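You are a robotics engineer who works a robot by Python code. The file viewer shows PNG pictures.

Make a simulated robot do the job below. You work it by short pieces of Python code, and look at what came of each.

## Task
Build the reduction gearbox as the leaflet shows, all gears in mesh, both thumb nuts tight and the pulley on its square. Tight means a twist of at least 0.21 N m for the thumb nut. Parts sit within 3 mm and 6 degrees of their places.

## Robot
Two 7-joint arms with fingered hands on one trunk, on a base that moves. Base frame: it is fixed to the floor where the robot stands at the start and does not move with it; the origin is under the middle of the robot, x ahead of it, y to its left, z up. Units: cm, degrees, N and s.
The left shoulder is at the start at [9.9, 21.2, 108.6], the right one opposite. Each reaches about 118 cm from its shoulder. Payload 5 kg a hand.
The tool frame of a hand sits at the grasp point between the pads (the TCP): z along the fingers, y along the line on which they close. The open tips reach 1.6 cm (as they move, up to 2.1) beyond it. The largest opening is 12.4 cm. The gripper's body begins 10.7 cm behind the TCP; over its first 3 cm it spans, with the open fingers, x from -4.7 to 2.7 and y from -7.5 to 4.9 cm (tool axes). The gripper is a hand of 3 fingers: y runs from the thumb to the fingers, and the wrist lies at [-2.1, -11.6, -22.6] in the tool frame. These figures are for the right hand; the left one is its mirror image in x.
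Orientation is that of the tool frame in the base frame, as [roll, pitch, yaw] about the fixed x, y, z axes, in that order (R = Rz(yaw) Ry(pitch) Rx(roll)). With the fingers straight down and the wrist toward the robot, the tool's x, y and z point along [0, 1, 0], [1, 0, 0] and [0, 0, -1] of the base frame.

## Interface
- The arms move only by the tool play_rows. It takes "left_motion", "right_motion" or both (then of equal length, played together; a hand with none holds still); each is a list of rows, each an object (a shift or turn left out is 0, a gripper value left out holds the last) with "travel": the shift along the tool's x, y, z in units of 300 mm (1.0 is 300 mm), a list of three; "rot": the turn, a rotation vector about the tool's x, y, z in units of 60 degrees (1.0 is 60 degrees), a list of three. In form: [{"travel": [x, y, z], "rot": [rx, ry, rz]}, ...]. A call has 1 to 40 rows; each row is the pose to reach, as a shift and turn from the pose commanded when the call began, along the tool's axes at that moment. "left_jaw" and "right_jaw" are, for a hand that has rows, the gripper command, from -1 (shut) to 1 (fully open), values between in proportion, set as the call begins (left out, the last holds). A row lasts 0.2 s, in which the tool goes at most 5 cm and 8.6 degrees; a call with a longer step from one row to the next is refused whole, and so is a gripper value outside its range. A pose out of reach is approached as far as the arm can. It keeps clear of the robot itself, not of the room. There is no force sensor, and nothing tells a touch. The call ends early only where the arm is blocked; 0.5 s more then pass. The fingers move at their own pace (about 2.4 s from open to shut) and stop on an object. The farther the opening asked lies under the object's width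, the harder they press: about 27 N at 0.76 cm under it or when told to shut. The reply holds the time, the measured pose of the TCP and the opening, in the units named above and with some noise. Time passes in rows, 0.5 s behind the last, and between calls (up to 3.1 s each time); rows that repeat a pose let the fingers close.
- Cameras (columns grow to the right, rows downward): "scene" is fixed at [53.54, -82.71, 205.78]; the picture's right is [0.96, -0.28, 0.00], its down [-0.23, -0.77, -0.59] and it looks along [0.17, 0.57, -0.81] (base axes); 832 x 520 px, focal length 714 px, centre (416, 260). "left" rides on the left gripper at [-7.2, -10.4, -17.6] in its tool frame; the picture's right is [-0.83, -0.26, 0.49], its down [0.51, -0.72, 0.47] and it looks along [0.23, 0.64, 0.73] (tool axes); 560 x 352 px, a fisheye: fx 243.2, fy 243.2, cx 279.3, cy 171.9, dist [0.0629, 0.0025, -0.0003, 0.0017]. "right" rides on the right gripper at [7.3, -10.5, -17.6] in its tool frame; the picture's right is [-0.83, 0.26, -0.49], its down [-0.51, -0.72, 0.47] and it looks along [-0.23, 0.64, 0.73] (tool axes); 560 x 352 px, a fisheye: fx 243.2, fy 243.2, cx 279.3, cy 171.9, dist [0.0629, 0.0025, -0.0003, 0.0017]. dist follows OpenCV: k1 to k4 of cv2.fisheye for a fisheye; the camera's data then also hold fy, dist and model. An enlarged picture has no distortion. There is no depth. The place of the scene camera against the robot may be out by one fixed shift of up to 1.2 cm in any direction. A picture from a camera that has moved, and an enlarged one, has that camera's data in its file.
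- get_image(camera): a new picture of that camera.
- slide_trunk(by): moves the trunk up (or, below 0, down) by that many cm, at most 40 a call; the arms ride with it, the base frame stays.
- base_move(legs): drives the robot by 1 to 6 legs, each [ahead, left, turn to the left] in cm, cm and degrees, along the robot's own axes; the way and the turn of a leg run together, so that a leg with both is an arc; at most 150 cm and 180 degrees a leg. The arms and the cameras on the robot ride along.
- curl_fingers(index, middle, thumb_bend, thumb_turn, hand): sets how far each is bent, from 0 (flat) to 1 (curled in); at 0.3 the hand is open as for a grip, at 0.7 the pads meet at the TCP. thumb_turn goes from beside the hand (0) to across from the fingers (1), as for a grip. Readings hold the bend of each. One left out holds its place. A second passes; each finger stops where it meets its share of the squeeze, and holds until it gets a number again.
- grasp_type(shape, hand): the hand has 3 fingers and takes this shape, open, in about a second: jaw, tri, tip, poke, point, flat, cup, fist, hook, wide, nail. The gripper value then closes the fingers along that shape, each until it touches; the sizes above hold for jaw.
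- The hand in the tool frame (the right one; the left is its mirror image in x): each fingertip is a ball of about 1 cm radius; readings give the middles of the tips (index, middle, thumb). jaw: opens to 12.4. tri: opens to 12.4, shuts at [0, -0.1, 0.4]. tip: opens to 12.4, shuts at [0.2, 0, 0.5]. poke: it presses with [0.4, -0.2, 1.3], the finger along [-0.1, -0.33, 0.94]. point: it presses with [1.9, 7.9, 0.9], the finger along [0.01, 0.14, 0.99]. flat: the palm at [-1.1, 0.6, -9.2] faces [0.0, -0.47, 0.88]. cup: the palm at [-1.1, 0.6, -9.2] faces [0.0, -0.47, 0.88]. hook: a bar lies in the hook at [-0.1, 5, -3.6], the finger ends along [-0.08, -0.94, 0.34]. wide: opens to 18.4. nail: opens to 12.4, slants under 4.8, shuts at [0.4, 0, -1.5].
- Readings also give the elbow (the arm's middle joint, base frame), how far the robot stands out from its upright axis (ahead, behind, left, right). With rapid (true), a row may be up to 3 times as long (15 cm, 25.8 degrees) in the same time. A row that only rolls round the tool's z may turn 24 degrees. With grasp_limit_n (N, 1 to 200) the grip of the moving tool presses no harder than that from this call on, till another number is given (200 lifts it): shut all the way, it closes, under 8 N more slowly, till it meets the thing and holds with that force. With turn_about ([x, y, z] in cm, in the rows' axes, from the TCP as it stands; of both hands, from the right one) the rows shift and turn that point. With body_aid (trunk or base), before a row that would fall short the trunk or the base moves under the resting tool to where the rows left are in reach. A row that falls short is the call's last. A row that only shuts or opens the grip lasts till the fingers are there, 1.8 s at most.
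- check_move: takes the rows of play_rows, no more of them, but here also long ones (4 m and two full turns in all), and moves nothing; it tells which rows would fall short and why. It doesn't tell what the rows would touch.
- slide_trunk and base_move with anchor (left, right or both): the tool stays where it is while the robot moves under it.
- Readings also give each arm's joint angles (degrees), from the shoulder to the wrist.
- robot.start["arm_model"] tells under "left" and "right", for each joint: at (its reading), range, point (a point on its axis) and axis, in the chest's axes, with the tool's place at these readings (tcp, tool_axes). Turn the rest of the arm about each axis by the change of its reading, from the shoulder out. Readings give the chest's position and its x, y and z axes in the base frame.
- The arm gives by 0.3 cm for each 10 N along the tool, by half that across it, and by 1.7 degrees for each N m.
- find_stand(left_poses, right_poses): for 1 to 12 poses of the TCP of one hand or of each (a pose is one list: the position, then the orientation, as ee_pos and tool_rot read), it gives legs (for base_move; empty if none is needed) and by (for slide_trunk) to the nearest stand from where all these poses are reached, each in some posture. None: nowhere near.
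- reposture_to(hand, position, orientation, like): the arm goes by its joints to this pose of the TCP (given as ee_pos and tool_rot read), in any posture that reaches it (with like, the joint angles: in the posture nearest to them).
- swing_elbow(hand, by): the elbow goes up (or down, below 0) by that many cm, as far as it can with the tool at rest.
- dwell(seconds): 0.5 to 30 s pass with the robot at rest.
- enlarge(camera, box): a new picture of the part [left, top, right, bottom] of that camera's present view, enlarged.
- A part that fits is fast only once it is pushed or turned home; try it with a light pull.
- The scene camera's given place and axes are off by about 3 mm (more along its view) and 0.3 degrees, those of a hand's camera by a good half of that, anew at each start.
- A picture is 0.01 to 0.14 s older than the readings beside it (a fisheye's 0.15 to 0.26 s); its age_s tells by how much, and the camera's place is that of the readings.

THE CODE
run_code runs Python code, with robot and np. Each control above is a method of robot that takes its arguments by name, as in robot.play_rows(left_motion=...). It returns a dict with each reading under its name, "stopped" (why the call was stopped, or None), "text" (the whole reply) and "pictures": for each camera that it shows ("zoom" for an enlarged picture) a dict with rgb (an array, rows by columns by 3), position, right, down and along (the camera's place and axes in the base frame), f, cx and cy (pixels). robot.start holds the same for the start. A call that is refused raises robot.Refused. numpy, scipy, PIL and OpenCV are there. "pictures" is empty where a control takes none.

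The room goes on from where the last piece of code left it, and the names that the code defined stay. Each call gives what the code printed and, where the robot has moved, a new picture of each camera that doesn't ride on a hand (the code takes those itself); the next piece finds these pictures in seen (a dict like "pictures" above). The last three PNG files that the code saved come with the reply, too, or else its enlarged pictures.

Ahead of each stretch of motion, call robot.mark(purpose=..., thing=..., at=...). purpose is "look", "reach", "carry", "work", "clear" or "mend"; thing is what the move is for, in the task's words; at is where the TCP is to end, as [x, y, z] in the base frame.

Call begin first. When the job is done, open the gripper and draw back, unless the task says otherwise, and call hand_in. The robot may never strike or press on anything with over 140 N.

Request:
begin()

```text
The code runs in /workdir/runs/start0.
time: 0.0
left_ee_pos: [81.12, 26.88, 111.55]
left_tool_rot: [180.0, 0.0, 89.9]
left_opening: 12.35
left_shape: jaw
left_bend: [0.3, 0.3, 0.3, 0.97]
left_fingertips: [[-0.82, 7.11, 0.41], [1.64, 7.12, 0.56], [0.0, -7.16, 0.26]]
left_joint angles: [107.0, 33.3, -24.3, 99.0, 45.4, -115.2, 28.1]
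left_elbow: [49.83, 46.25, 98.54]
right_ee_pos: [60.81, -33.28, 119.56]
right_tool_rot: [-180.0, 0.0, 89.9]
right_opening: 12.34
right_shape: jaw
right_bend: [0.3, 0.3, 0.3, 0.97]
right_fingertips: [[1.02, 7.13, 0.35], [-1.59, 7.18, 0.53], [-0.05, -7.26, 0.19]]
right_joint angles: [120.3, 60.1, -32.6, 118.1, -100.0, 115.1, -134.6]
right_elbow: [35.49, -61.67, 109.08]
trunk travel left (down, up): [-27.5, 28.8]
robot x, y, heading: [0.19, -0.16, -0.3]
stands out: [90.6, 29.7, 55.5, 71.3]
chest position: [8.36, 0.01, 109.83]
chest axes: [[0.8074, 0.0, -0.59], [0.0, 1.0, 0.0], [0.59, 0.0, 0.8074]]
at 0 s; pictures: scene
```

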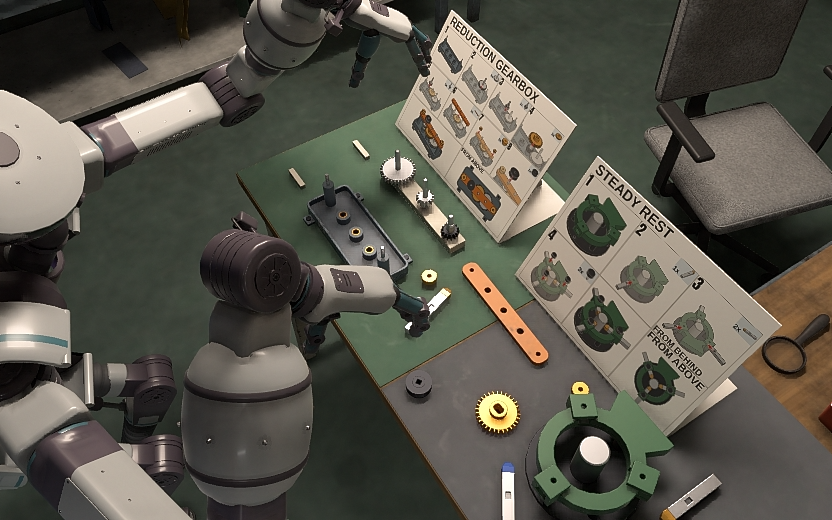

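```python
import numpy as np, os
from PIL import Image
print(robot.start.keys())
print(robot.start['arm_model'])
def save(p,name):
    Image.fromarray(np.asarray(p['rgb']).astype(np.uint8)).save(name)
r=robot.enlarge(camera='scene',box=[390,0,590,250]); z=r['pictures']['zoom']; print({k:v for k,v in z.items() if k!='rgb'}, z['rgb'].shape); save(z,'a.png')
r=robot.enlarge(camera='scene',box=[280,130,480,300]); z=r['pictures']['zoom']; save(z,'b.png')
r=robot.enlarge(camera='scene',box=[390,250,630,450]); z=r['pictures']['zoom']; save(z,'c.png')
print(r['text'])
```

```text
dict_keys(['stopped', 'text', 'time', 'left_ee_pos', 'left_tool_rot', 'left_opening', 'left_shape', 'left_bend', 'left_fingertips', 'left_joint angles', 'left_elbow', 'right_ee_pos', 'right_tool_rot', 'right_opening', 'right_shape', 'right_bend', 'right_fingertips', 'right_joint angles', 'right_elbow', 'trunk travel left (down, up)', 'robot x, y, heading', 'stands out', 'chest position', 'chest axes', 'pictures', 'arm_model'])
{'left': {'at': [107.05, 33.26, -24.33, 99.0, 45.4, -115.17, 28.08], 'range': [[-66.0, 170.0], [-23.0, 147.0], [-147.0, 147.0], [2.0, 144.0], [-164.0, 164.0], [-115.0, 115.0], [-172.0, 172.0]], 'point': [[2.0, 12.79, 0.0], [2.0, 21.17, 0.0], [13.47, 29.04, 3.52], [40.06, 46.17, 15.1], [40.39, 41.9, 29.03], [35.11, 29.11, 55.68], [40.38, 29.11, 54.09]], 'axis': [[0.0, -1.0, 0.0], [-0.2932, 0.0, 0.956], [-0.7995, -0.5484, -0.2452], [0.5985, -0.762, -0.2474], [0.1756, 0.4261, -0.8875], [-0.1363, -0.8823, -0.4505], [-0.9571, -0.0001, 0.2898]], 'slides': [False, False, False, False, False, False, False], 'tcp': [57.77, 26.97, 44.31], 'tool_axes': [[-0.0001, 1.0, 0.0], [0.8074, 0.0001, 0.59], [0.59, 0.0, -0.8074]]}, 'right': {'at': [120.35, 60.13, -32.58, 118.11, -100.05, 115.15, -134.56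], 'range': [[-66.0, 170.0], [-23.0, 147.0], [-147.0, 147.0], [2.0, 144.0], [-164.0, 164.0], [-115.0, 115.0], [-172.0, 172.0]], 'point': [[2.0, -12.8, 0.0], [2.0, -21.17, 0.0], [8.17, -33.62, 3.61], [22.48, -61.7, 15.5], [20.65, -54.88, 28.25], [13.97, -35.51, 50.2], [19.23, -35.51, 48.61]], 'axis': [[0.0, -1.0, 0.0], [0.5053, 0.0, -0.863], [0.4297, -0.8672, 0.2516], [-0.9027, -0.4196, 0.0954], [-0.2226, 0.645, 0.731], [-0.2052, 0.702, -0.682], [0.9574, -0.0009, -0.2889]], 'slides': [False, False, False, False, False, False, False], 'tcp': [36.63, -33.39, 38.85], 'tool_axes': [[0.001, 1.0, 0.0002], [0.8069, -0.0009, 0.5907], [0.5907, -0.0004, -0.8069]]}}
{'position': array([ 53.54, -82.71, 205.78]), 'right': array([ 0.9594, -0.2819,  0.    ]), 'down': array([-0.2275, -0.7741, -0.5908]), 'along': array([ 0.1666,  0.5668, -0.8068]), 'f': 1485.8, 'cx': 262.1, 'cy': 540.8, 'age_s': 0.05} (520, 832, 3)
2.60 times; it has an f, cx and cy of its own
at 0 s; pictures: a.png, b.png, c.png
```

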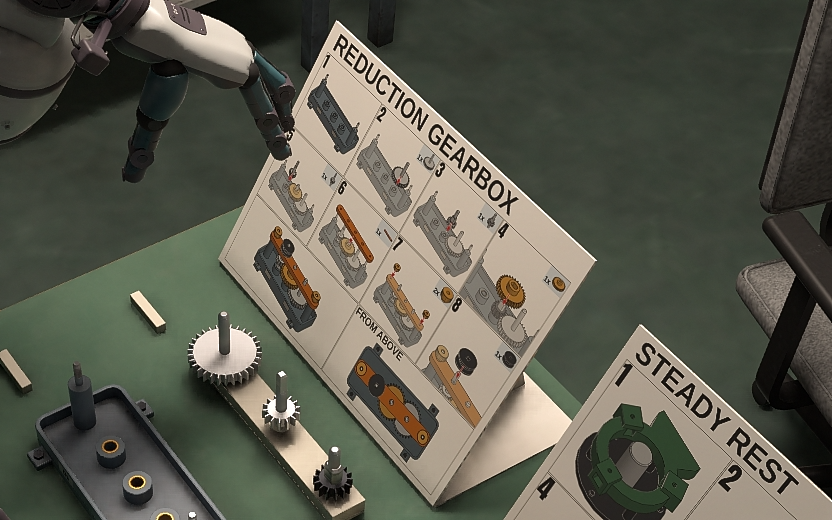

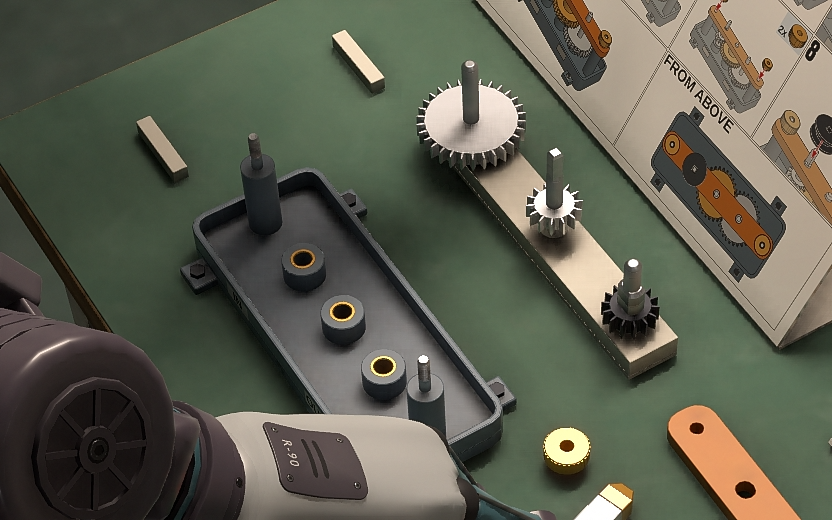

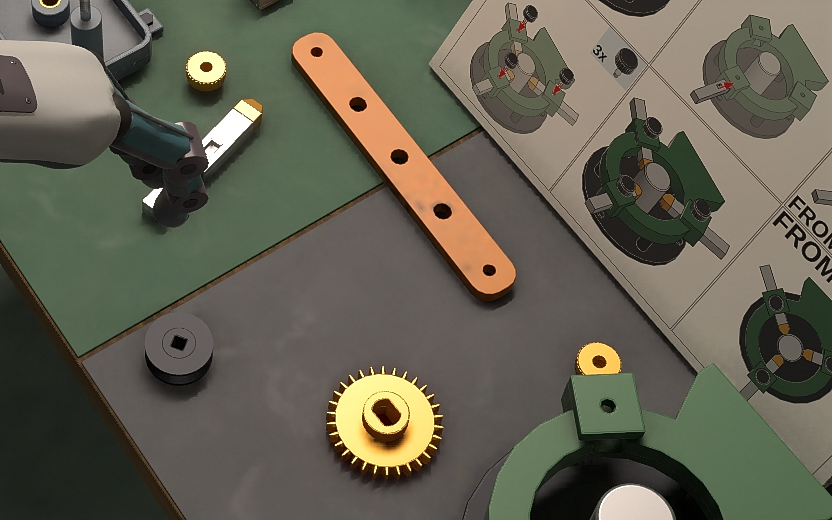

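```python
import cv2
def zoom(cam,box,name=None):
    r=robot.enlarge(camera=cam,box=box); z=r['pictures']['zoom']
    if name: save(z,name)
    return z
Z1=zoom('scene',[415,25,555,112],'a.png')
Z2=zoom('scene',[410,70,550,157],'b.png')
Z3=zoom('scene',[420,135,560,222],'c.png')
print({k:v for k,v in robot.start['pictures']['scene'].items() if k!='rgb'})
```

```text
{'position': array([ 53.54, -82.71, 205.78]), 'right': array([ 0.9594, -0.2819,  0.    ]), 'down': array([-0.2275, -0.7741, -0.5908]), 'along': array([ 0.1666,  0.5668, -0.8068]), 'f': 714.3, 'cx': 416.0, 'cy': 260.0, 'age_s': 0.05}
at 0 s; pictures: a.png, b.png, c.png
```

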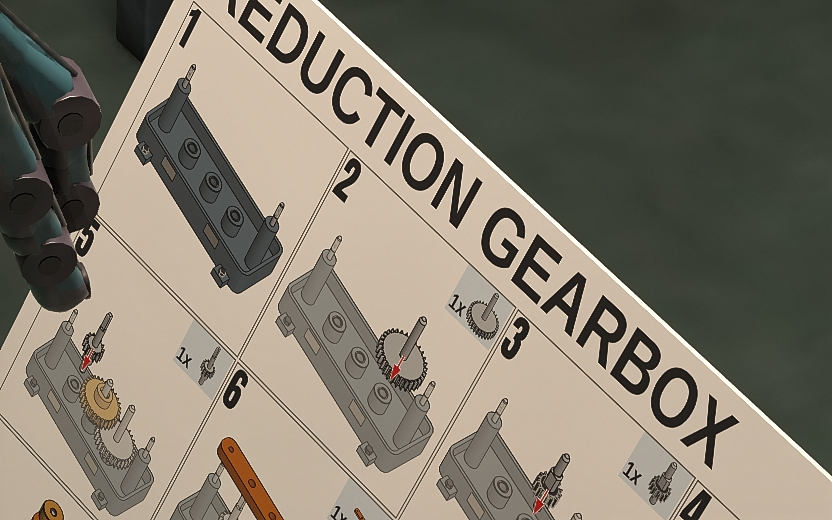

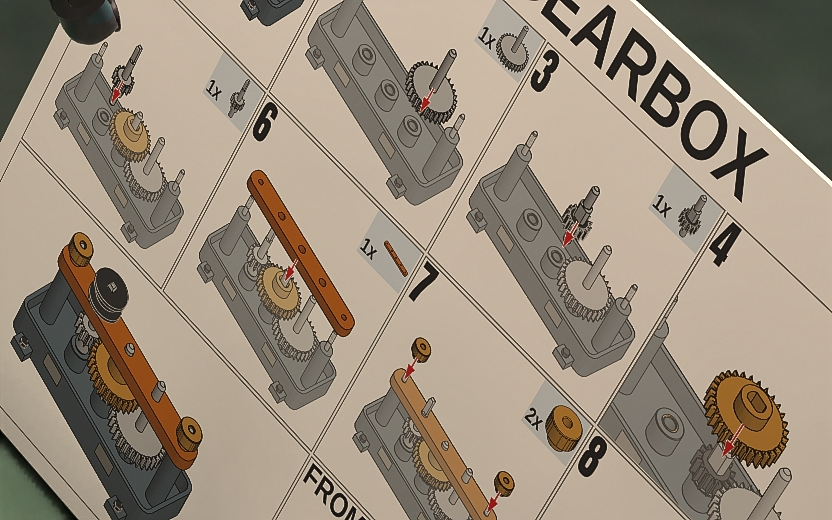

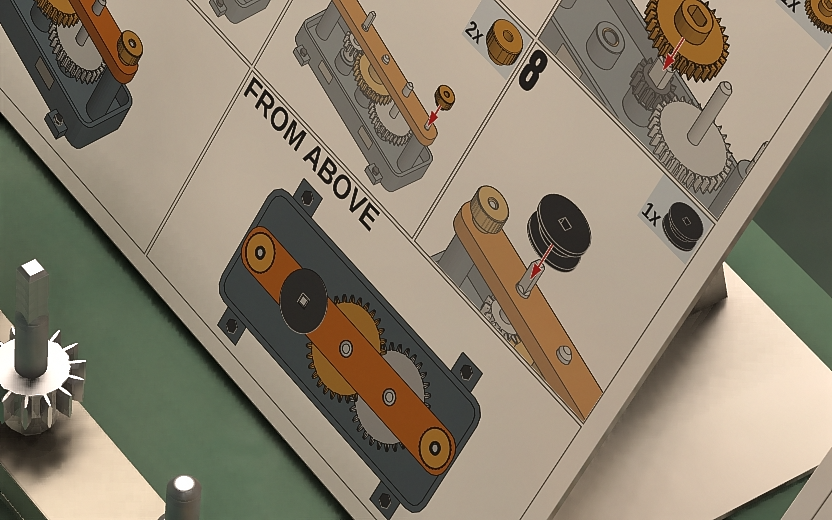

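```python
def img(cam,name=None):
    r=robot.get_image(camera=cam); p=r['pictures'][cam]
    if name: save(p,name)
    return p
L0=img('left','a.png');R0=img('right','b.png')
print({k:v for k,v in L0.items() if k!='rgb'})
print({k:v for k,v in R0.items() if k!='rgb'})
```

```text
{'position': array([ 70.49,  19.67, 129.01]), 'right': array([-0.263 , -0.8302, -0.4915]), 'down': array([-0.7223,  0.5071, -0.4701]), 'along': array([ 0.6396,  0.2314, -0.7331]), 'f': 243.2, 'cx': 279.3, 'cy': 171.9, 'fy': 243.2, 'dist': array([ 0.0629,  0.0025, -0.0003,  0.0017]), 'model': 'fisheye', 'age_s': 0.181}
{'position': array([ 50.4 , -26.16, 137.21]), 'right': array([ 0.2596, -0.8307,  0.4924]), 'down': array([-0.7216, -0.5058, -0.4727]), 'along': array([ 0.6417, -0.2325, -0.7308]), 'f': 243.2, 'cx': 279.3, 'cy': 171.9, 'fy': 243.2, 'dist': array([ 0.0629,  0.0025, -0.0003,  0.0017]), 'model': 'fisheye', 'age_s': 0.178}
at 0 s; pictures: a.png, b.png
```

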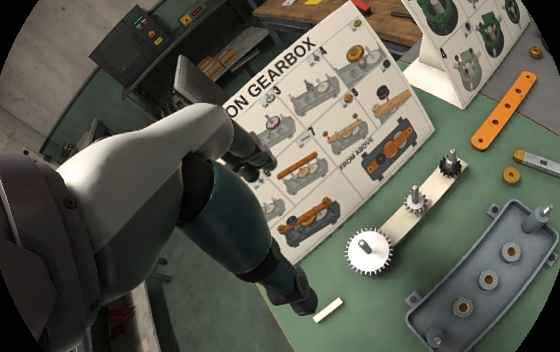

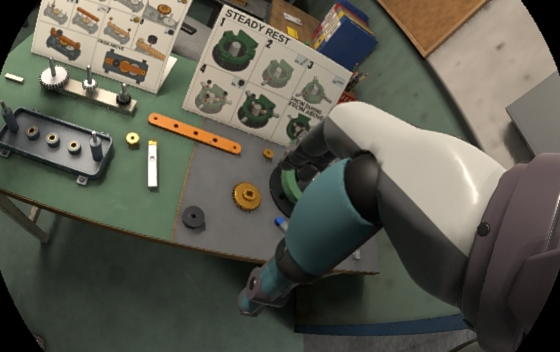

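```python
ZL1=zoom('left',[400,190,560,352],'a.png')
ZL2=zoom('left',[335,140,485,290],'b.png')
ZL3=zoom('left',[240,20,440,240],'c.png')
for z in (ZL1,ZL2,ZL3): print({k:v for k,v in z.items() if k!='rgb'},z['rgb'].shape)
```

```text
{'position': array([ 70.49,  19.67, 129.01]), 'right': array([-0.263 , -0.8302, -0.4915]), 'down': array([-0.7223,  0.5071, -0.4701]), 'along': array([ 0.6396,  0.2314, -0.7331]), 'f': 271.2, 'cx': -21.8, 'cy': -21.8, 'age_s': 0.181} (560, 560, 3)
{'position': array([ 70.49,  19.67, 129.01]), 'right': array([-0.263 , -0.8302, -0.4915]), 'down': array([-0.7223,  0.5071, -0.4701]), 'along': array([ 0.6396,  0.2314, -0.7331]), 'f': 613.1, 'cx': -143.2, 'cy': 128.4, 'age_s': 0.181} (560, 560, 3)
{'position': array([ 70.49,  19.67, 129.01]), 'right': array([-0.263 , -0.8302, -0.4915]), 'down': array([-0.7223,  0.5071, -0.4701]), 'along': array([ 0.6396,  0.2314, -0.7331]), 'f': 493.5, 'cx': 113.7, 'cy': 398.9, 'age_s': 0.181} (560, 560, 3)
at 0 s; pictures: a.png, b.png, c.png
```

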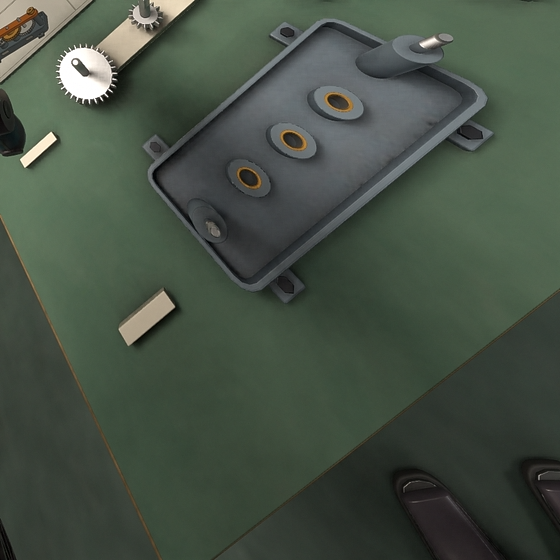

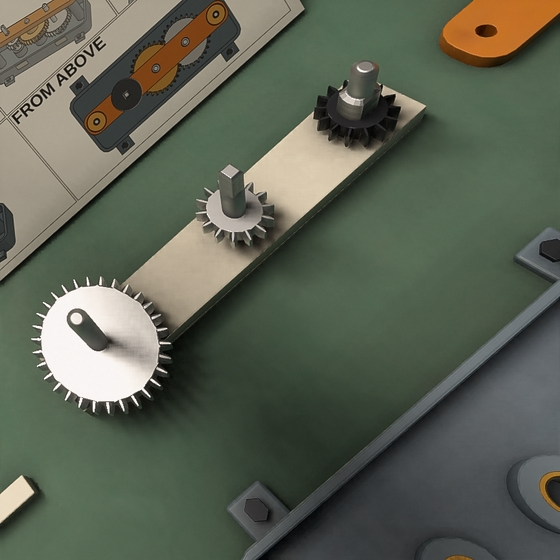

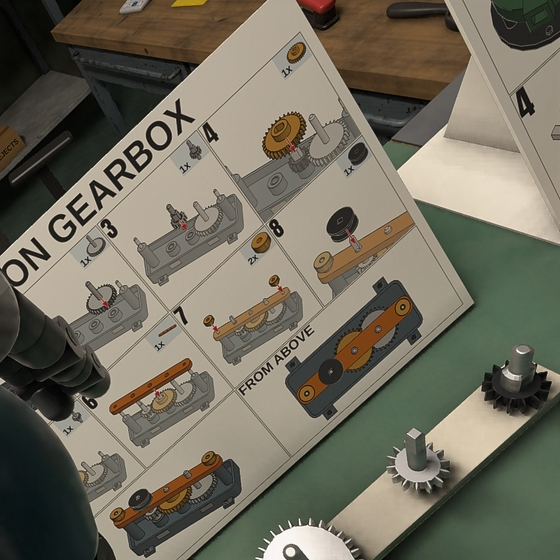

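```python
ZR1=zoom('right',[0,90,140,200],'a.png')
ZR2=zoom('right',[30,45,150,120],'b.png')
ZR3=zoom('right',[120,105,290,235],'c.png')
for z in (ZR1,ZR2,ZR3): print({k:v for k,v in z.items() if k!='rgb'},z['rgb'].shape)
```

```text
{'position': array([ 50.4 , -26.16, 137.21]), 'right': array([ 0.2596, -0.8307,  0.4924]), 'down': array([-0.7216, -0.5058, -0.4727]), 'along': array([ 0.6417, -0.2325, -0.7308]), 'f': 439.4, 'cx': 837.3, 'cy': 362.4, 'age_s': 0.178} (560, 560, 3)
{'position': array([ 50.4 , -26.16, 137.21]), 'right': array([ 0.2596, -0.8307,  0.4924]), 'down': array([-0.7216, -0.5058, -0.4727]), 'along': array([ 0.6417, -0.2325, -0.7308]), 'f': 541.1, 'cx': 875.7, 'cy': 566.1, 'age_s': 0.178} (560, 560, 3)
{'position': array([ 50.4 , -26.16, 137.21]), 'right': array([ 0.2596, -0.8307,  0.4924]), 'down': array([-0.7216, -0.5058, -0.4727]), 'along': array([ 0.6417, -0.2325, -0.7308]), 'f': 695.5, 'cx': 528.4, 'cy': 286.4, 'age_s': 0.178} (560, 560, 3)
at 0 s; pictures: a.png, b.png, c.png
```

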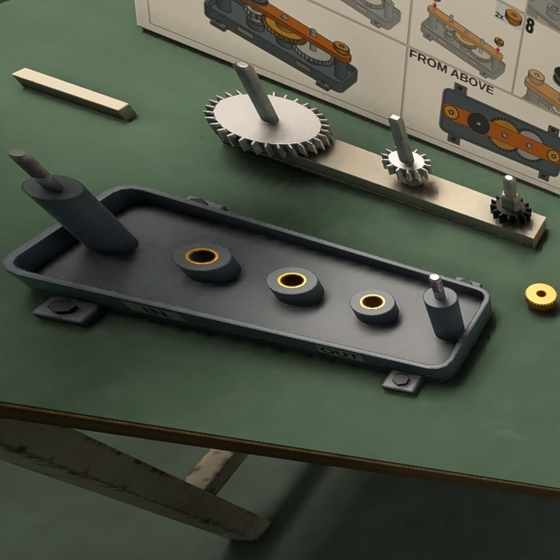

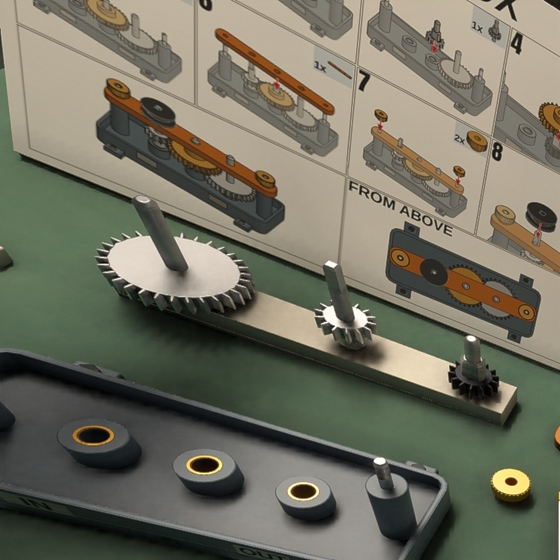

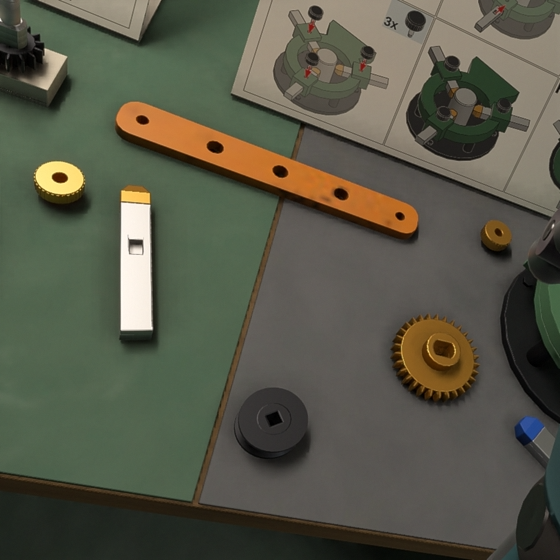

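```python
from scipy.spatial.transform import Rotation as Rot
from scipy.optimize import least_squares
from PIL import ImageDraw
def camR(c): 
    M=np.array([c['right'],c['down'],c['along']],float)
    u,s,vt=np.linalg.svd(M); return u@vt
def ray(c,u,v):
    x=(u-c['cx'])/c['f']; y=(v-c['cy'])/c.get('fy',c['f'])
    if c.get('model')=='fisheye':
        td=np.hypot(x,y); k=c['dist']; t=td
        for _ in range(20):
            t=td/(1+k[0]*t**2+k[1]*t**4+k[2]*t**6+k[3]*t**8)
        s=np.sin(t)/max(td,1e-9); d=np.array([x*s,y*s,np.cos(t)])
    else: d=np.array([x,y,1.0])
    d=camR(c).T@d
    return np.array(c['position'],float), d/np.linalg.norm(d)
def proj(c,P):
    P=np.asarray(P,float); q=(P-np.array(c['position']))@camR(c).T
    if c.get('model')=='fisheye':
        r=np.hypot(q[...,0],q[...,1]); t=np.arctan2(r,q[...,2]); k=c['dist']
        td=t*(1+k[0]*t**2+k[1]*t**4+k[2]*t**6+k[3]*t**8); s=td/np.maximum(r,1e-9)
        return np.stack([c['cx']+c['f']*q[...,0]*s,c['cy']+c['f']*q[...,1]*s],-1)
    return np.stack([c['cx']+c['f']*q[...,0]/q[...,2],c['cy']+c['f']*q[...,1]/q[...,2]],-1)
def onz(c,u,v,z):
    o,d=ray(c,u,v); return o+d*(z-o[2])/d[2]
def tri(obs,verbose=True):
    A=np.zeros((3,3));b=np.zeros(3);rs=[]
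    for c,u,v in obs:
        o,d=ray(c,u,v); M=np.eye(3)-np.outer(d,d); A+=M; b+=M@o; rs.append((o,d))
    P=np.linalg.solve(A,b)
    res=[np.linalg.norm(np.cross(P-o,d)) for o,d in rs]
    if verbose: print(np.round(P,2),np.round(res,2))
    return P
np.set_printoptions(suppress=True,precision=2,linewidth=160)
S1=zoom('scene',[295,165,435,285],'a.png')
S2=zoom('scene',[370,140,480,260],'b.png')
S0=robot.start['pictures']['scene']
print(S1['f'],S2['f'])
ZL4=zoom('left',[405,190,560,345],'c.png')
```

```text
3095.5 3095.5
at 0 s; pictures: a.png, b.png, c.png
```

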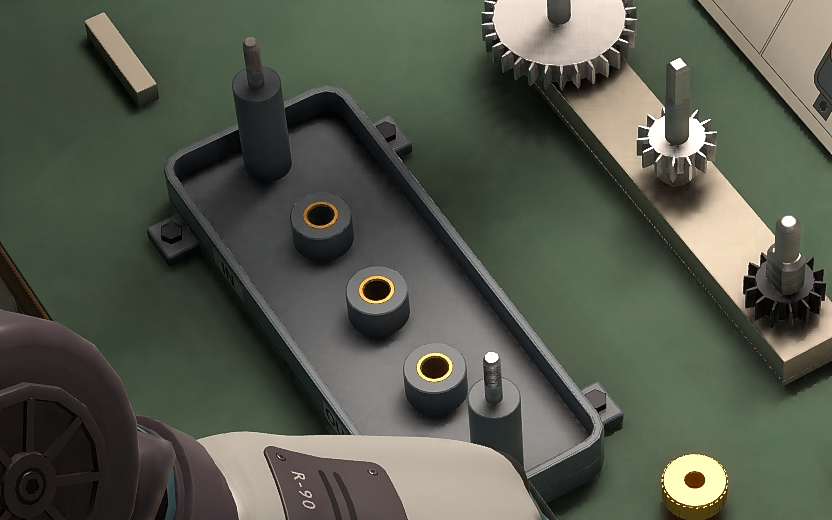

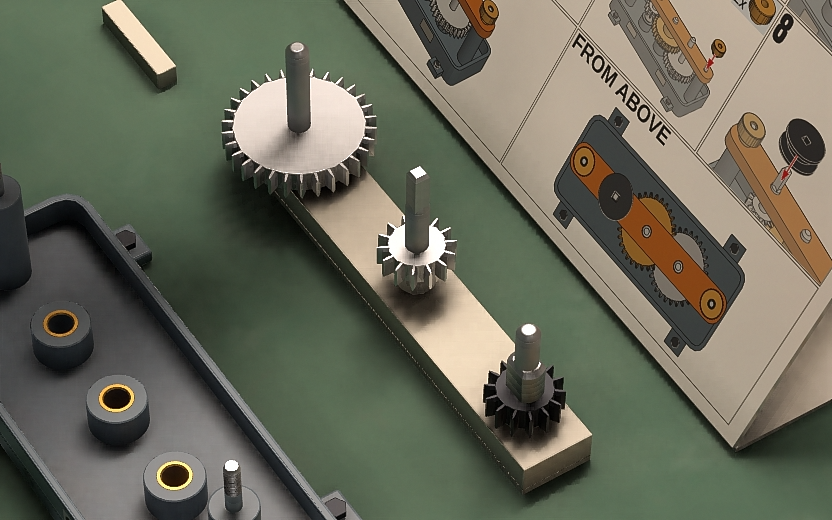

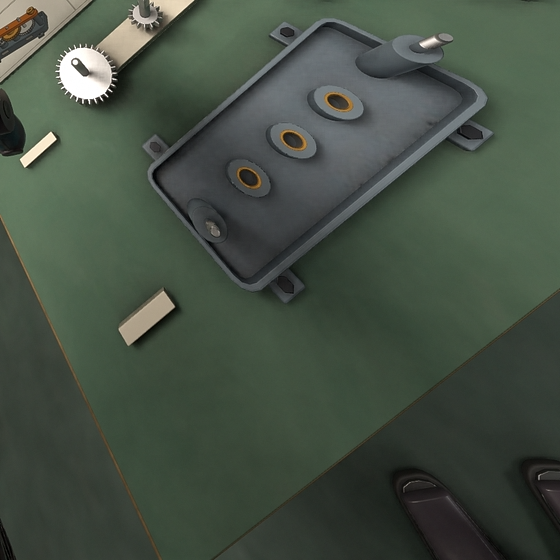

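```python
pts={
'bIN':[(S1,320.5,215),(ZL1,249,177),(ZR1,201,257)],
'bMID':[(S1,376.5,290),(ZL1,292,140),(ZR1,292,280)],
'bOUT':[(S1,435,367.5),(ZL1,337.5,102),(ZR1,372,302)],
'sIN':[(S1,250.5,41),(ZL1,215,232),(ZR1,16,153)],
'sOUT':[(S1,491.5,357),(ZL1,446,38),(ZR1,434,277)],
'gBig':[(S2,297,47),(ZL2,76,318),(ZR2,141,200)],
'gSq':[(S2,418,173),(ZL2,231,172),(ZR2,331,264)],
'gBlk':[(S2,529,330),(ZL2,366,67),(ZR2,472,339)],
}
P={}
for k,o in pts.items():
    print(k); P[k]=tri(o); tri(o[1:]); 
```

```text
bIN
[66.34 14.   89.3 ] [0.77 0.29 0.66]
[66.51 13.84 88.44] [0.03 0.03]
bMID
[67.88  8.89 89.16] [0.7  0.2  0.66]
[68.08  8.68 88.35] [0.05 0.05]
bOUT
[69.37  3.68 89.06] [0.66 0.17 0.67]
[69.56  3.41 88.26] [0.06 0.06]
sIN
[64.81 19.42 96.46] [0.83 0.3  0.65]
[64.96 19.28 95.71] [0. 0.]
sOUT
[70.94 -1.72 96.11] [0.64 0.13 0.68]
[71.11 -2.08 95.44] [0.1 0.1]
gBig
[80.65 22.63 95.64] [0.79 0.07 0.75]
[81.02 22.64 94.64] [0.03 0.03]
gSq
[83.7  12.3  96.45] [0.7  0.15 0.72]
[84.05 12.11 95.62] [0.16 0.16]
gBlk
[86.37  3.34 94.23] [0.69 0.21 0.74]
[86.74  3.02 93.4 ] [0.18 0.18]
at 0 s; pictures: none, as the robot has not moved
```

```python
S3=zoom('scene',[405,255,560,372],'a.png')
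S4=zoom('scene',[395,360,535,447],'b.png')
S5=zoom('scene',[500,345,640,432],'c.png')
print(S3['f'],S4['f'],S5['f'])
```

```text
3174.9 4245.2 4245.2
at 0 s; pictures: a.png, b.png, c.png
```

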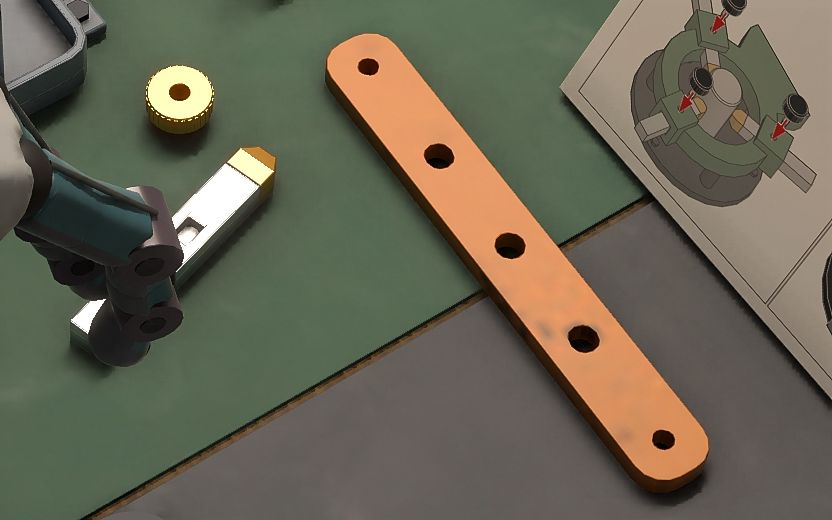

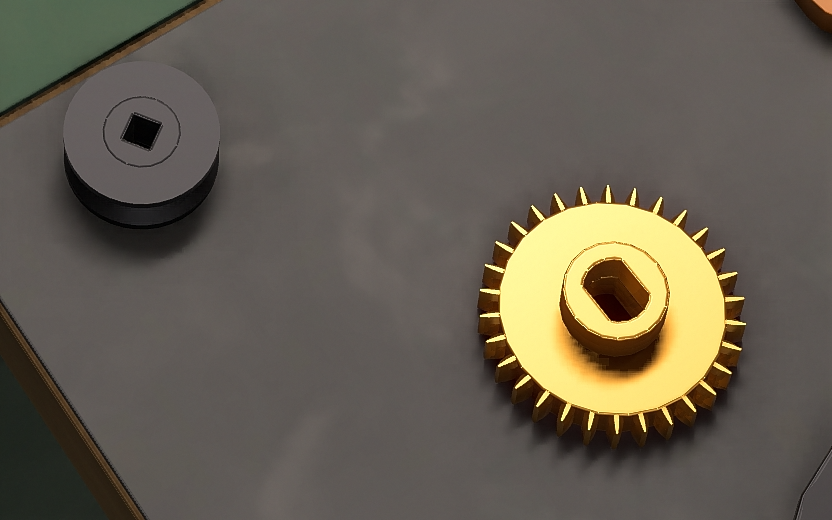

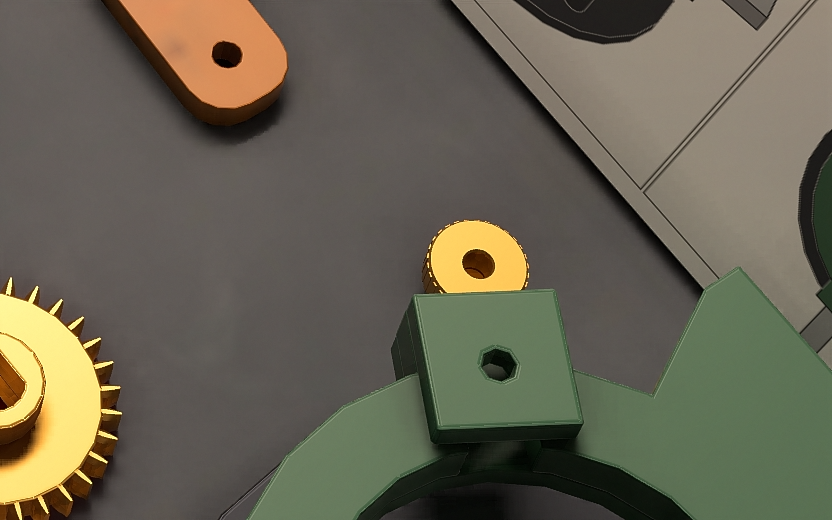

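```python
ZR4=zoom('right',[170,170,275,240],'a.png')
ZR5=zoom('right',[120,105,280,175],'b.png')
ZL5=zoom('left',[465,40,550,190],'c.png')
print(ZR4['f'],ZR5['f'],ZL5['f'])
```

```text
1195.0 734.0 248.0
at 0 s; pictures: a.png, b.png, c.png
```

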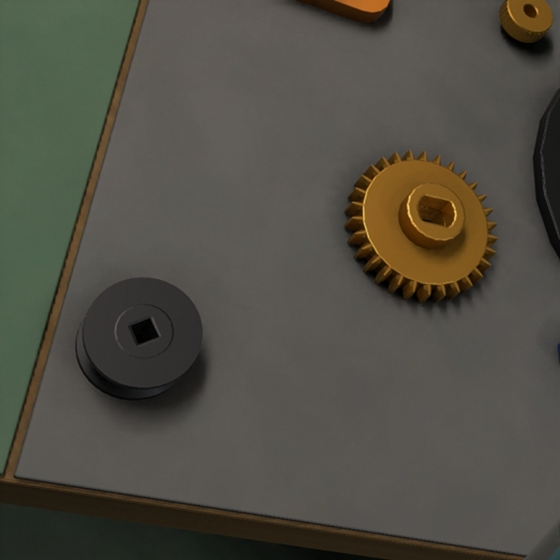

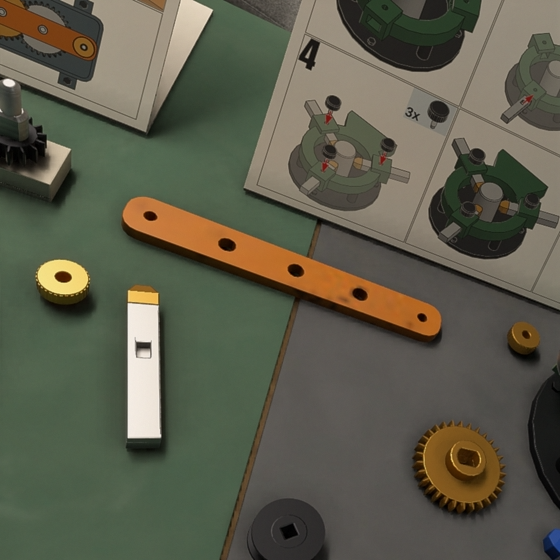

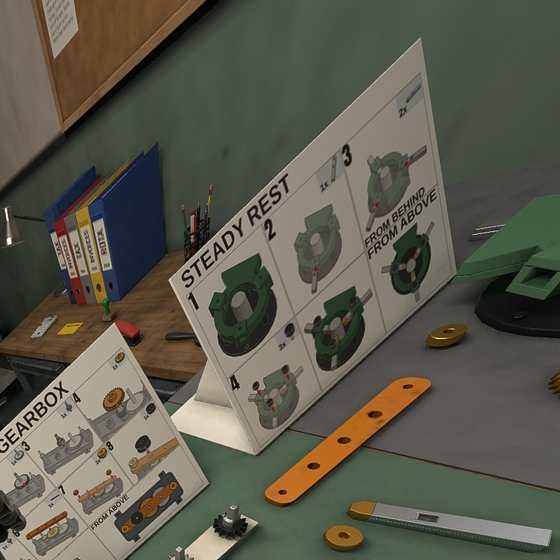

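```python
OBS=[]  # (camname, camdict, pointname, u, v, sigma_px)
def cname(c):
    p=np.array(c['position'])
    return 'scene' if np.linalg.norm(p-np.array(S0['position']))<0.5 else c.get('name')
for c in (L0,ZL1,ZL2,ZL3,ZL4,ZL5): c['name']='left'
for c in (R0,ZR1,ZR2,ZR3,ZR4,ZR5): c['name']='right'
pts.update({
'nut1':[(S3,179.5,92),(S1,694.5,479.5),(ZR5,63,277),(ZR3,60,177.5),(ZL5,343,535)],
'nut2':[(S5,478.5,264),(ZR5,526,333),(ZR4,531,10),(ZL5,451,331)],
'h1':[(S3,368,66.5),(ZR5,150,216),(ZR3,142.5,120),(ZL5,282.5,492)],
'h2':[(S3,439,156),(ZR5,227,244.5),(ZR3,215,147),(ZL5,313.5,465.5)],
'h3':[(S3,510,245.5),(ZR5,295.5,270),(ZR3,280.5,171.5),(ZL5,344.5,440)],
'h4':[(S3,583.5,338.5),(ZR5,359.5,294),(ZR3,341,194),(ZL5,376,414.5)],
'h5':[(S3,663.5,439.5),(S5,226.5,54),(ZR5,422,317.5),(ZR3,399.5,216),(ZL5,409,387.5)],
'pulley':[(S4,141.5,131.5),(ZR4,144,331),(ZR3,275,418.5)],
'brass':[(S4,616,290),(ZR4,436,210),(ZR3,443,347.5)],
'rackc':[(S2,525,493),(ZR2,502,425)],
'rackt':[(S2,524,471),(ZR2,503,403)],
'rackt2':[(S2,591,435),(ZR2,518,389),(ZL2,426,106)],
'leafc':[(S2,737,449),(ZL3,474,305),(ZR5,148,133)],
'leaf2c':[(S3,560,91),(ZR5,244,190),(ZL5,255,455)],
})
for k,o in pts.items():
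    for c,u,v in o: OBS.append((c,k,u,v,1.0))
CORR={'scene':np.zeros(6),'left':np.zeros(6),'right':np.zeros(6)}
def cc(c,corr=None):
    corr=CORR if corr is None else corr
    x=corr[cname(c)]; R=camR(c)
    d=dict(c); d['position']=np.array(c['position'])+R.T@x[:3]
    Rn=(R.T@Rot.from_rotvec(np.radians(x[3:])).as_matrix()).T
    d['right'],d['down'],d['along']=Rn; d['name']=cname(c)
    return d
def bundle(show=True):
    names=sorted({o[1] for o in OBS})
    for k in names:
        if k not in P: P[k]=tri([(c,u,v) for c,n,u,v,s in OBS if n==k],False)
    x0=np.concatenate([CORR['scene'],CORR['left'],CORR['right']]+[P[k] for k in names])
    def f(x):
        corr={'scene':x[:6],'left':x[6:12],'right':x[12:18]}
        X=dict(zip(names,x[18:].reshape(-1,3))); cache={}; r=[]
        for c,n,u,v,s in OBS:
            if id(c) not in cache: cache[id(c)]=cc(c,corr)
            r.extend((proj(cache[id(c)],X[n])-[u,v])/s)
        r.extend(x[:3]/0.7); r.extend(x[3:6]/0.25)
        for i in (6,12): r.extend(x[i:i+3]/0.15); r.extend(x[i+3:i+6]/0.15)
        return np.array(r)
    s=least_squares(f,x0,loss='soft_l1',f_scale=2)
    x=s.x; CORR.update({'scene':x[:6],'left':x[6:12],'right':x[12:18]})
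    for k,p in zip(names,x[18:].reshape(-1,3)): P[k]=p
    r=f(x)[:2*len(OBS)].reshape(-1,2)
    if show:
        print(CORR,'rms',np.sqrt((r**2).mean()))
        for k in names: print(k,P[k],[ (cname(o[0])[0],round(float(np.hypot(*r[i])),1)) for i,o in enumerate(OBS) if o[1]==k])
bundle()
```

```text
{'scene': array([ 0.39,  0.71,  0.21, -0.32,  0.11,  0.24]), 'left': array([-0.17, -0.07, -0.19,  0.06, -0.01, -0.18]), 'right': array([-0.07,  0.11,  0.17, -0.14, -0.  , -0.02])} rms 4.739813075487664
bIN [66.49 13.78 88.14] [('s', 0.2), ('l', 1.0), ('r', 0.8)]
bMID [68.03  8.54 88.05] [('s', 0.5), ('l', 0.4), ('r', 0.6)]
bOUT [69.55  3.24 88.04] [('s', 0.2), ('l', 0.4), ('r', 0.5)]
brass [ 82.82 -36.78  87.32] [('s', 0.3), ('r', 0.4), ('r', 1.1)]
gBig [81.2  22.74 94.19] [('s', 0.3), ('l', 0.9), ('r', 0.8)]
gBlk [86.84  2.89 93.2 ] [('s', 0.4), ('l', 0.3), ('r', 0.5)]
gSq [84.19 12.04 95.26] [('s', 0.3), ('l', 0.1), ('r', 0.5)]
h1 [88.49 -6.35 86.18] [('s', 0.3), ('r', 0.1), ('r', 0.4), ('l', 0.8)]
h2 [ 89.93 -11.89  86.16] [('s', 0.3), ('r', 0.1), ('r', 0.1), ('l', 1.0)]
h3 [ 91.29 -17.23  86.16] [('s', 0.1), ('r', 0.3), ('r', 0.4), ('l', 0.7)]
h4 [ 92.65 -22.55  86.14] [('s', 0.2), ('r', 0.2), ('r', 0.2), ('l', 0.1)]
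h5 [ 94.09 -28.08  86.1 ] [('s', 0.3), ('s', 0.3), ('r', 0.4), ('r', 0.3), ('l', 0.7)]
leaf2c [96.79 -9.54 85.16] [('s', 0.6), ('r', 1.1), ('l', 1.9)]
leafc [96.45 -1.08 85.33] [('s', 0.8), ('l', 1.8), ('r', 0.8)]
nut1 [79.65 -5.7  86.9 ] [('s', 0.4), ('s', 0.5), ('r', 0.3), ('r', 0.5), ('l', 1.3)]
nut2 [ 98.42 -37.32  86.89] [('s', 0.2), ('r', 1.2), ('r', 0.4), ('l', 0.5)]
pulley [ 70.85 -27.51  86.79] [('s', 0.1), ('r', 0.5), ('r', 0.8)]
rackc [85.84 -0.46 85.12] [('s', 0.2), ('r', 0.4)]
rackt [85.58 -0.81 87.54] [('s', 1.3), ('r', 9.6)]
rackt2 [87.28 -1.07 89.81] [('s', 29.1), ('r', 0.4), ('l', 48.1)]
sIN [64.94 19.22 95.42] [('s', 0.4), ('l', 0.6), ('r', 0.2)]
sOUT [71.11 -2.3  95.32] [('s', 0.3), ('l', 0.1), ('r', 0.4)]
at 0 s; pictures: none, as the robot has not moved
```

```python
OBS[:]=[o for o in OBS if o[1] not in ('rackt','rackt2')]
bundle()
G1=zoom('scene',[330,130,470,217],'a.png')
G2=zoom('scene',[375,170,515,257],'b.png')
def crop(p,box,scale,name):
    im=Image.fromarray(np.asarray(p['rgb']).astype(np.uint8)).crop(box); im=im.resize((int(im.width*scale),int(im.height*scale)),Image.BICUBIC); im.save(name)
```

```text
{'scene': array([ 0.4 ,  0.66,  0.15, -0.33,  0.1 ,  0.24]), 'left': array([-0.15, -0.07, -0.17,  0.05, -0.02, -0.18]), 'right': array([-0.07,  0.1 ,  0.16, -0.12, -0.  , -0.  ])} rms 0.43709503774333297
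bIN [66.49 13.79 88.19] [('s', 0.2), ('l', 1.0), ('r', 0.8)]
bMID [68.04  8.55 88.09] [('s', 0.5), ('l', 0.4), ('r', 0.7)]
bOUT [69.55  3.25 88.07] [('s', 0.3), ('l', 0.3), ('r', 0.5)]
brass [ 82.85 -36.76  87.32] [('s', 0.3), ('r', 0.4), ('r', 1.1)]
gBig [81.18 22.72 94.25] [('s', 0.1), ('l', 0.6), ('r', 0.8)]
gBlk [86.83  2.9  93.23] [('s', 0.3), ('l', 0.2), ('r', 0.4)]
gSq [84.19 12.05 95.3 ] [('s', 0.2), ('l', 0.5), ('r', 0.6)]
h1 [88.5  -6.34 86.21] [('s', 0.2), ('r', 0.1), ('r', 0.3), ('l', 0.5)]
h2 [ 89.94 -11.87  86.18] [('s', 0.2), ('r', 0.0), ('r', 0.1), ('l', 0.8)]
h3 [ 91.31 -17.21  86.18] [('s', 0.0), ('r', 0.3), ('r', 0.3), ('l', 0.4)]
h4 [ 92.68 -22.53  86.16] [('s', 0.2), ('r', 0.3), ('r', 0.2), ('l', 0.4)]
h5 [ 94.12 -28.07  86.11] [('s', 0.4), ('s', 0.3), ('r', 0.3), ('r', 0.3), ('l', 1.0)]
leaf2c [96.81 -9.51 85.18] [('s', 0.6), ('r', 1.0), ('l', 1.6)]
leafc [96.46 -1.07 85.37] [('s', 0.9), ('l', 2.3), ('r', 0.7)]
nut1 [79.66 -5.68 86.93] [('s', 0.4), ('s', 0.5), ('r', 0.2), ('r', 0.4), ('l', 1.1)]
nut2 [ 98.45 -37.31  86.9 ] [('s', 0.1), ('r', 1.2), ('r', 0.4), ('l', 0.8)]
pulley [ 70.87 -27.49  86.79] [('s', 0.1), ('r', 0.4), ('r', 0.8)]
rackc [85.86 -0.43 85.14] [('s', 0.2), ('r', 0.5)]
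sIN [64.94 19.22 95.47] [('s', 0.4), ('l', 0.5), ('r', 0.2)]
sOUT [71.11 -2.28 95.35] [('s', 0.4), ('l', 0.2), ('r', 0.4)]
at 0 s; pictures: a.png, b.png
```

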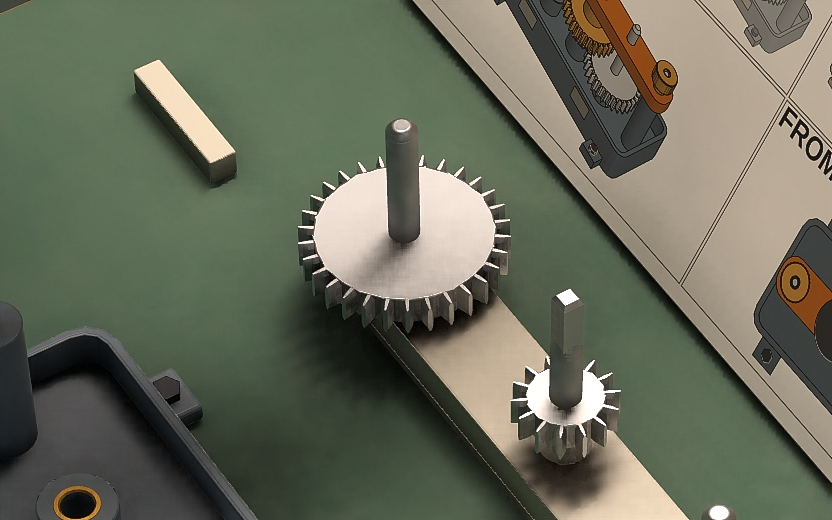

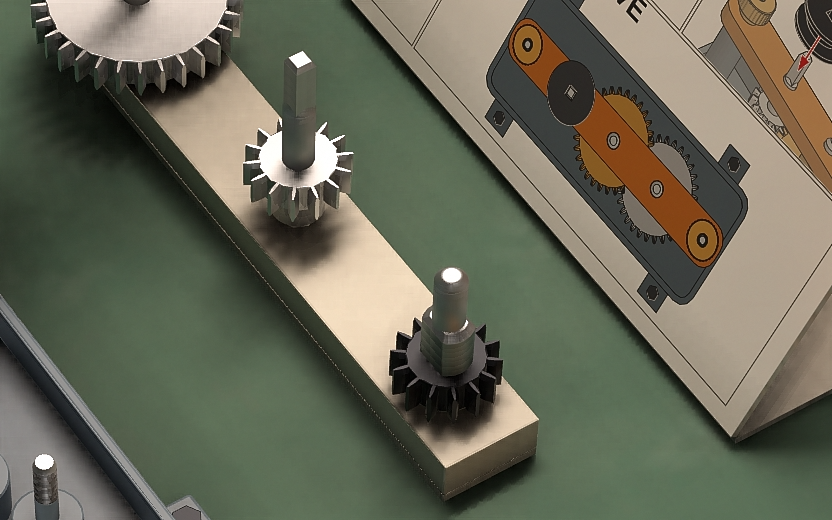

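```python
def zon(c,u,v,xy):
    o,d=ray(cc(c),u,v); t=np.dot(np.array(xy[:2])-o[:2],d[:2])/np.dot(d[:2],d[:2]); p=o+t*d
    return p[2], np.linalg.norm(p[:2]-np.array(xy[:2]))
def T3(obs): return tri([(cc(c),u,v) for c,u,v in obs])
def Z(c,u,v,z): return onz(cc(c),u,v,z)
print('big top face',zon(G1,404,233,P['gBig'])); T3([(G1,404,233),(ZL2,101.5,343),(ZR2,175,266)])
print('sq top face',zon(G2,298,158,P['gSq'])); T3([(G2,298,158),(ZL2,235,210),(ZR2,346,318)])
print('blk top face',zon(G2,447,358,P['gBlk'])); T3([(G2,447,358),(ZL2,357,107),(ZR2,474,376)])
def circ(c,r,z=None,n=72,ax=None):
    t=np.linspace(0,2*np.pi,n+1); c=np.array(c,float)
    z=c[2] if z is None else z
    return np.stack([c[0]+r*np.cos(t),c[1]+r*np.sin(t),np.full_like(t,z)],-1)
def overlay(c,curves,name,box=None,scale=1.0,col=(255,0,255),gamma=1.0):
    a=np.asarray(c['rgb']).astype(float)
    if gamma!=1: a=255*(a/255)**gamma
    im=Image.fromarray(a.astype(np.uint8))
    if box is None: box=(0,0,im.width,im.height)
    im=im.crop(box); im=im.resize((int(im.width*scale),int(im.height*scale)),Image.BICUBIC)
    d=ImageDraw.Draw(im); k=cc(c)
    for cv in curves:
        cl=col
        if isinstance(cv,tuple): cv,cl=cv
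        q=(proj(k,np.atleast_2d(cv))+0.5-np.array(box[:2]))*scale-0.5
        if len(q)==1: d.ellipse([q[0,0]-2,q[0,1]-2,q[0,0]+2,q[0,1]+2],outline=cl)
        else: d.line([tuple(p) for p in q],fill=cl,width=1)
    if name: im.save(name)
    return im
# rack top
print(Z(G2,445,497,85.12),zon(G2,444,467,Z(G2,445,497,85.12)))
print('post top IN',zon(S1,257,83,P['sIN']),'post top OUT',zon(S1,494,399,P['sOUT']),'floor',zon(S1,267,163,P['sIN']))
overlay(G1,[circ(P['gBig'],3.3,89.1),circ(P['gBig'],3.84,89.1),circ(P['gBig'],0.6,89.1),circ(P['gSq'],2.04,90.3),circ(P['gSq'],1.4,90.3)],'a.png',(280,100,680,480),2)
```

```text
big top face (np.float64(88.59803141582373), np.float64(0.025504567208680308))
[81.01 22.52 88.86] [0.09 0.08 0.04]
sq top face (np.float64(90.13270391887687), np.float64(0.01051391257249741))
[84.18 12.05 90.06] [0.05 0.03 0.05]
blk top face (np.float64(88.72956612339958), np.float64(0.005161252771005621))
[86.83  2.88 88.74] [0.02 0.07 0.07]
[85.84 -0.32 85.12] (np.float64(86.86977126755313), np.float64(0.10050384778135753))
post top IN (np.float64(92.48594520943101), np.float64(0.026448677042409597)) post top OUT (np.float64(92.17934952729986), np.float64(0.005564232242169879)) floor (np.float64(86.52195504261066), np.float64(0.0698505809562685))
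at 0 s; pictures: a.png
```

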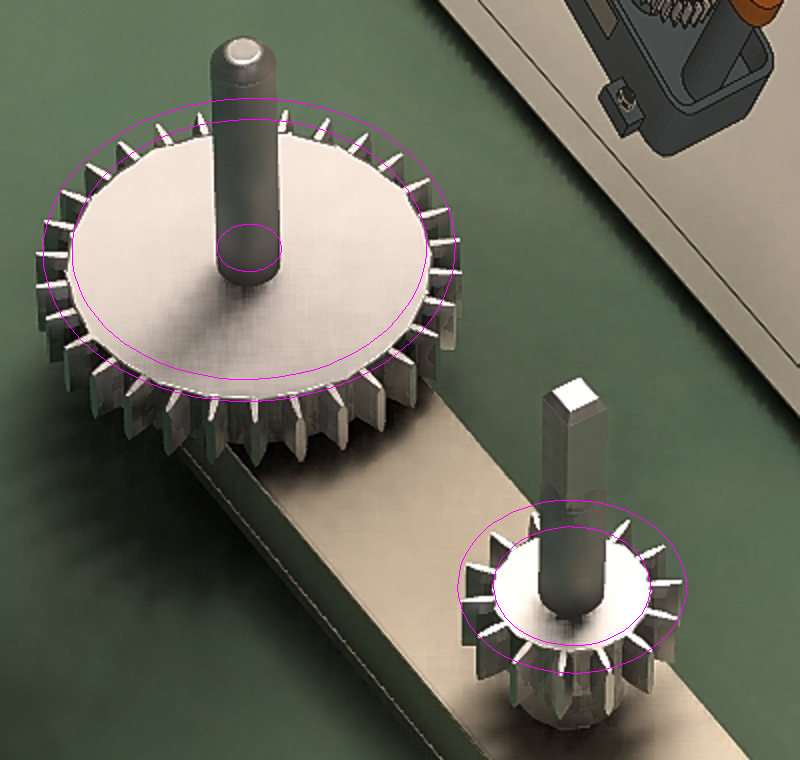

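```python
H1=zoom('scene',[320,0,460,95],'a.png')
H2=zoom('scene',[290,260,450,370],'b.png')
H3=zoom('left',[200,100,340,330],'c.png')
```

```text
at 0 s; pictures: a.png, b.png, c.png
```

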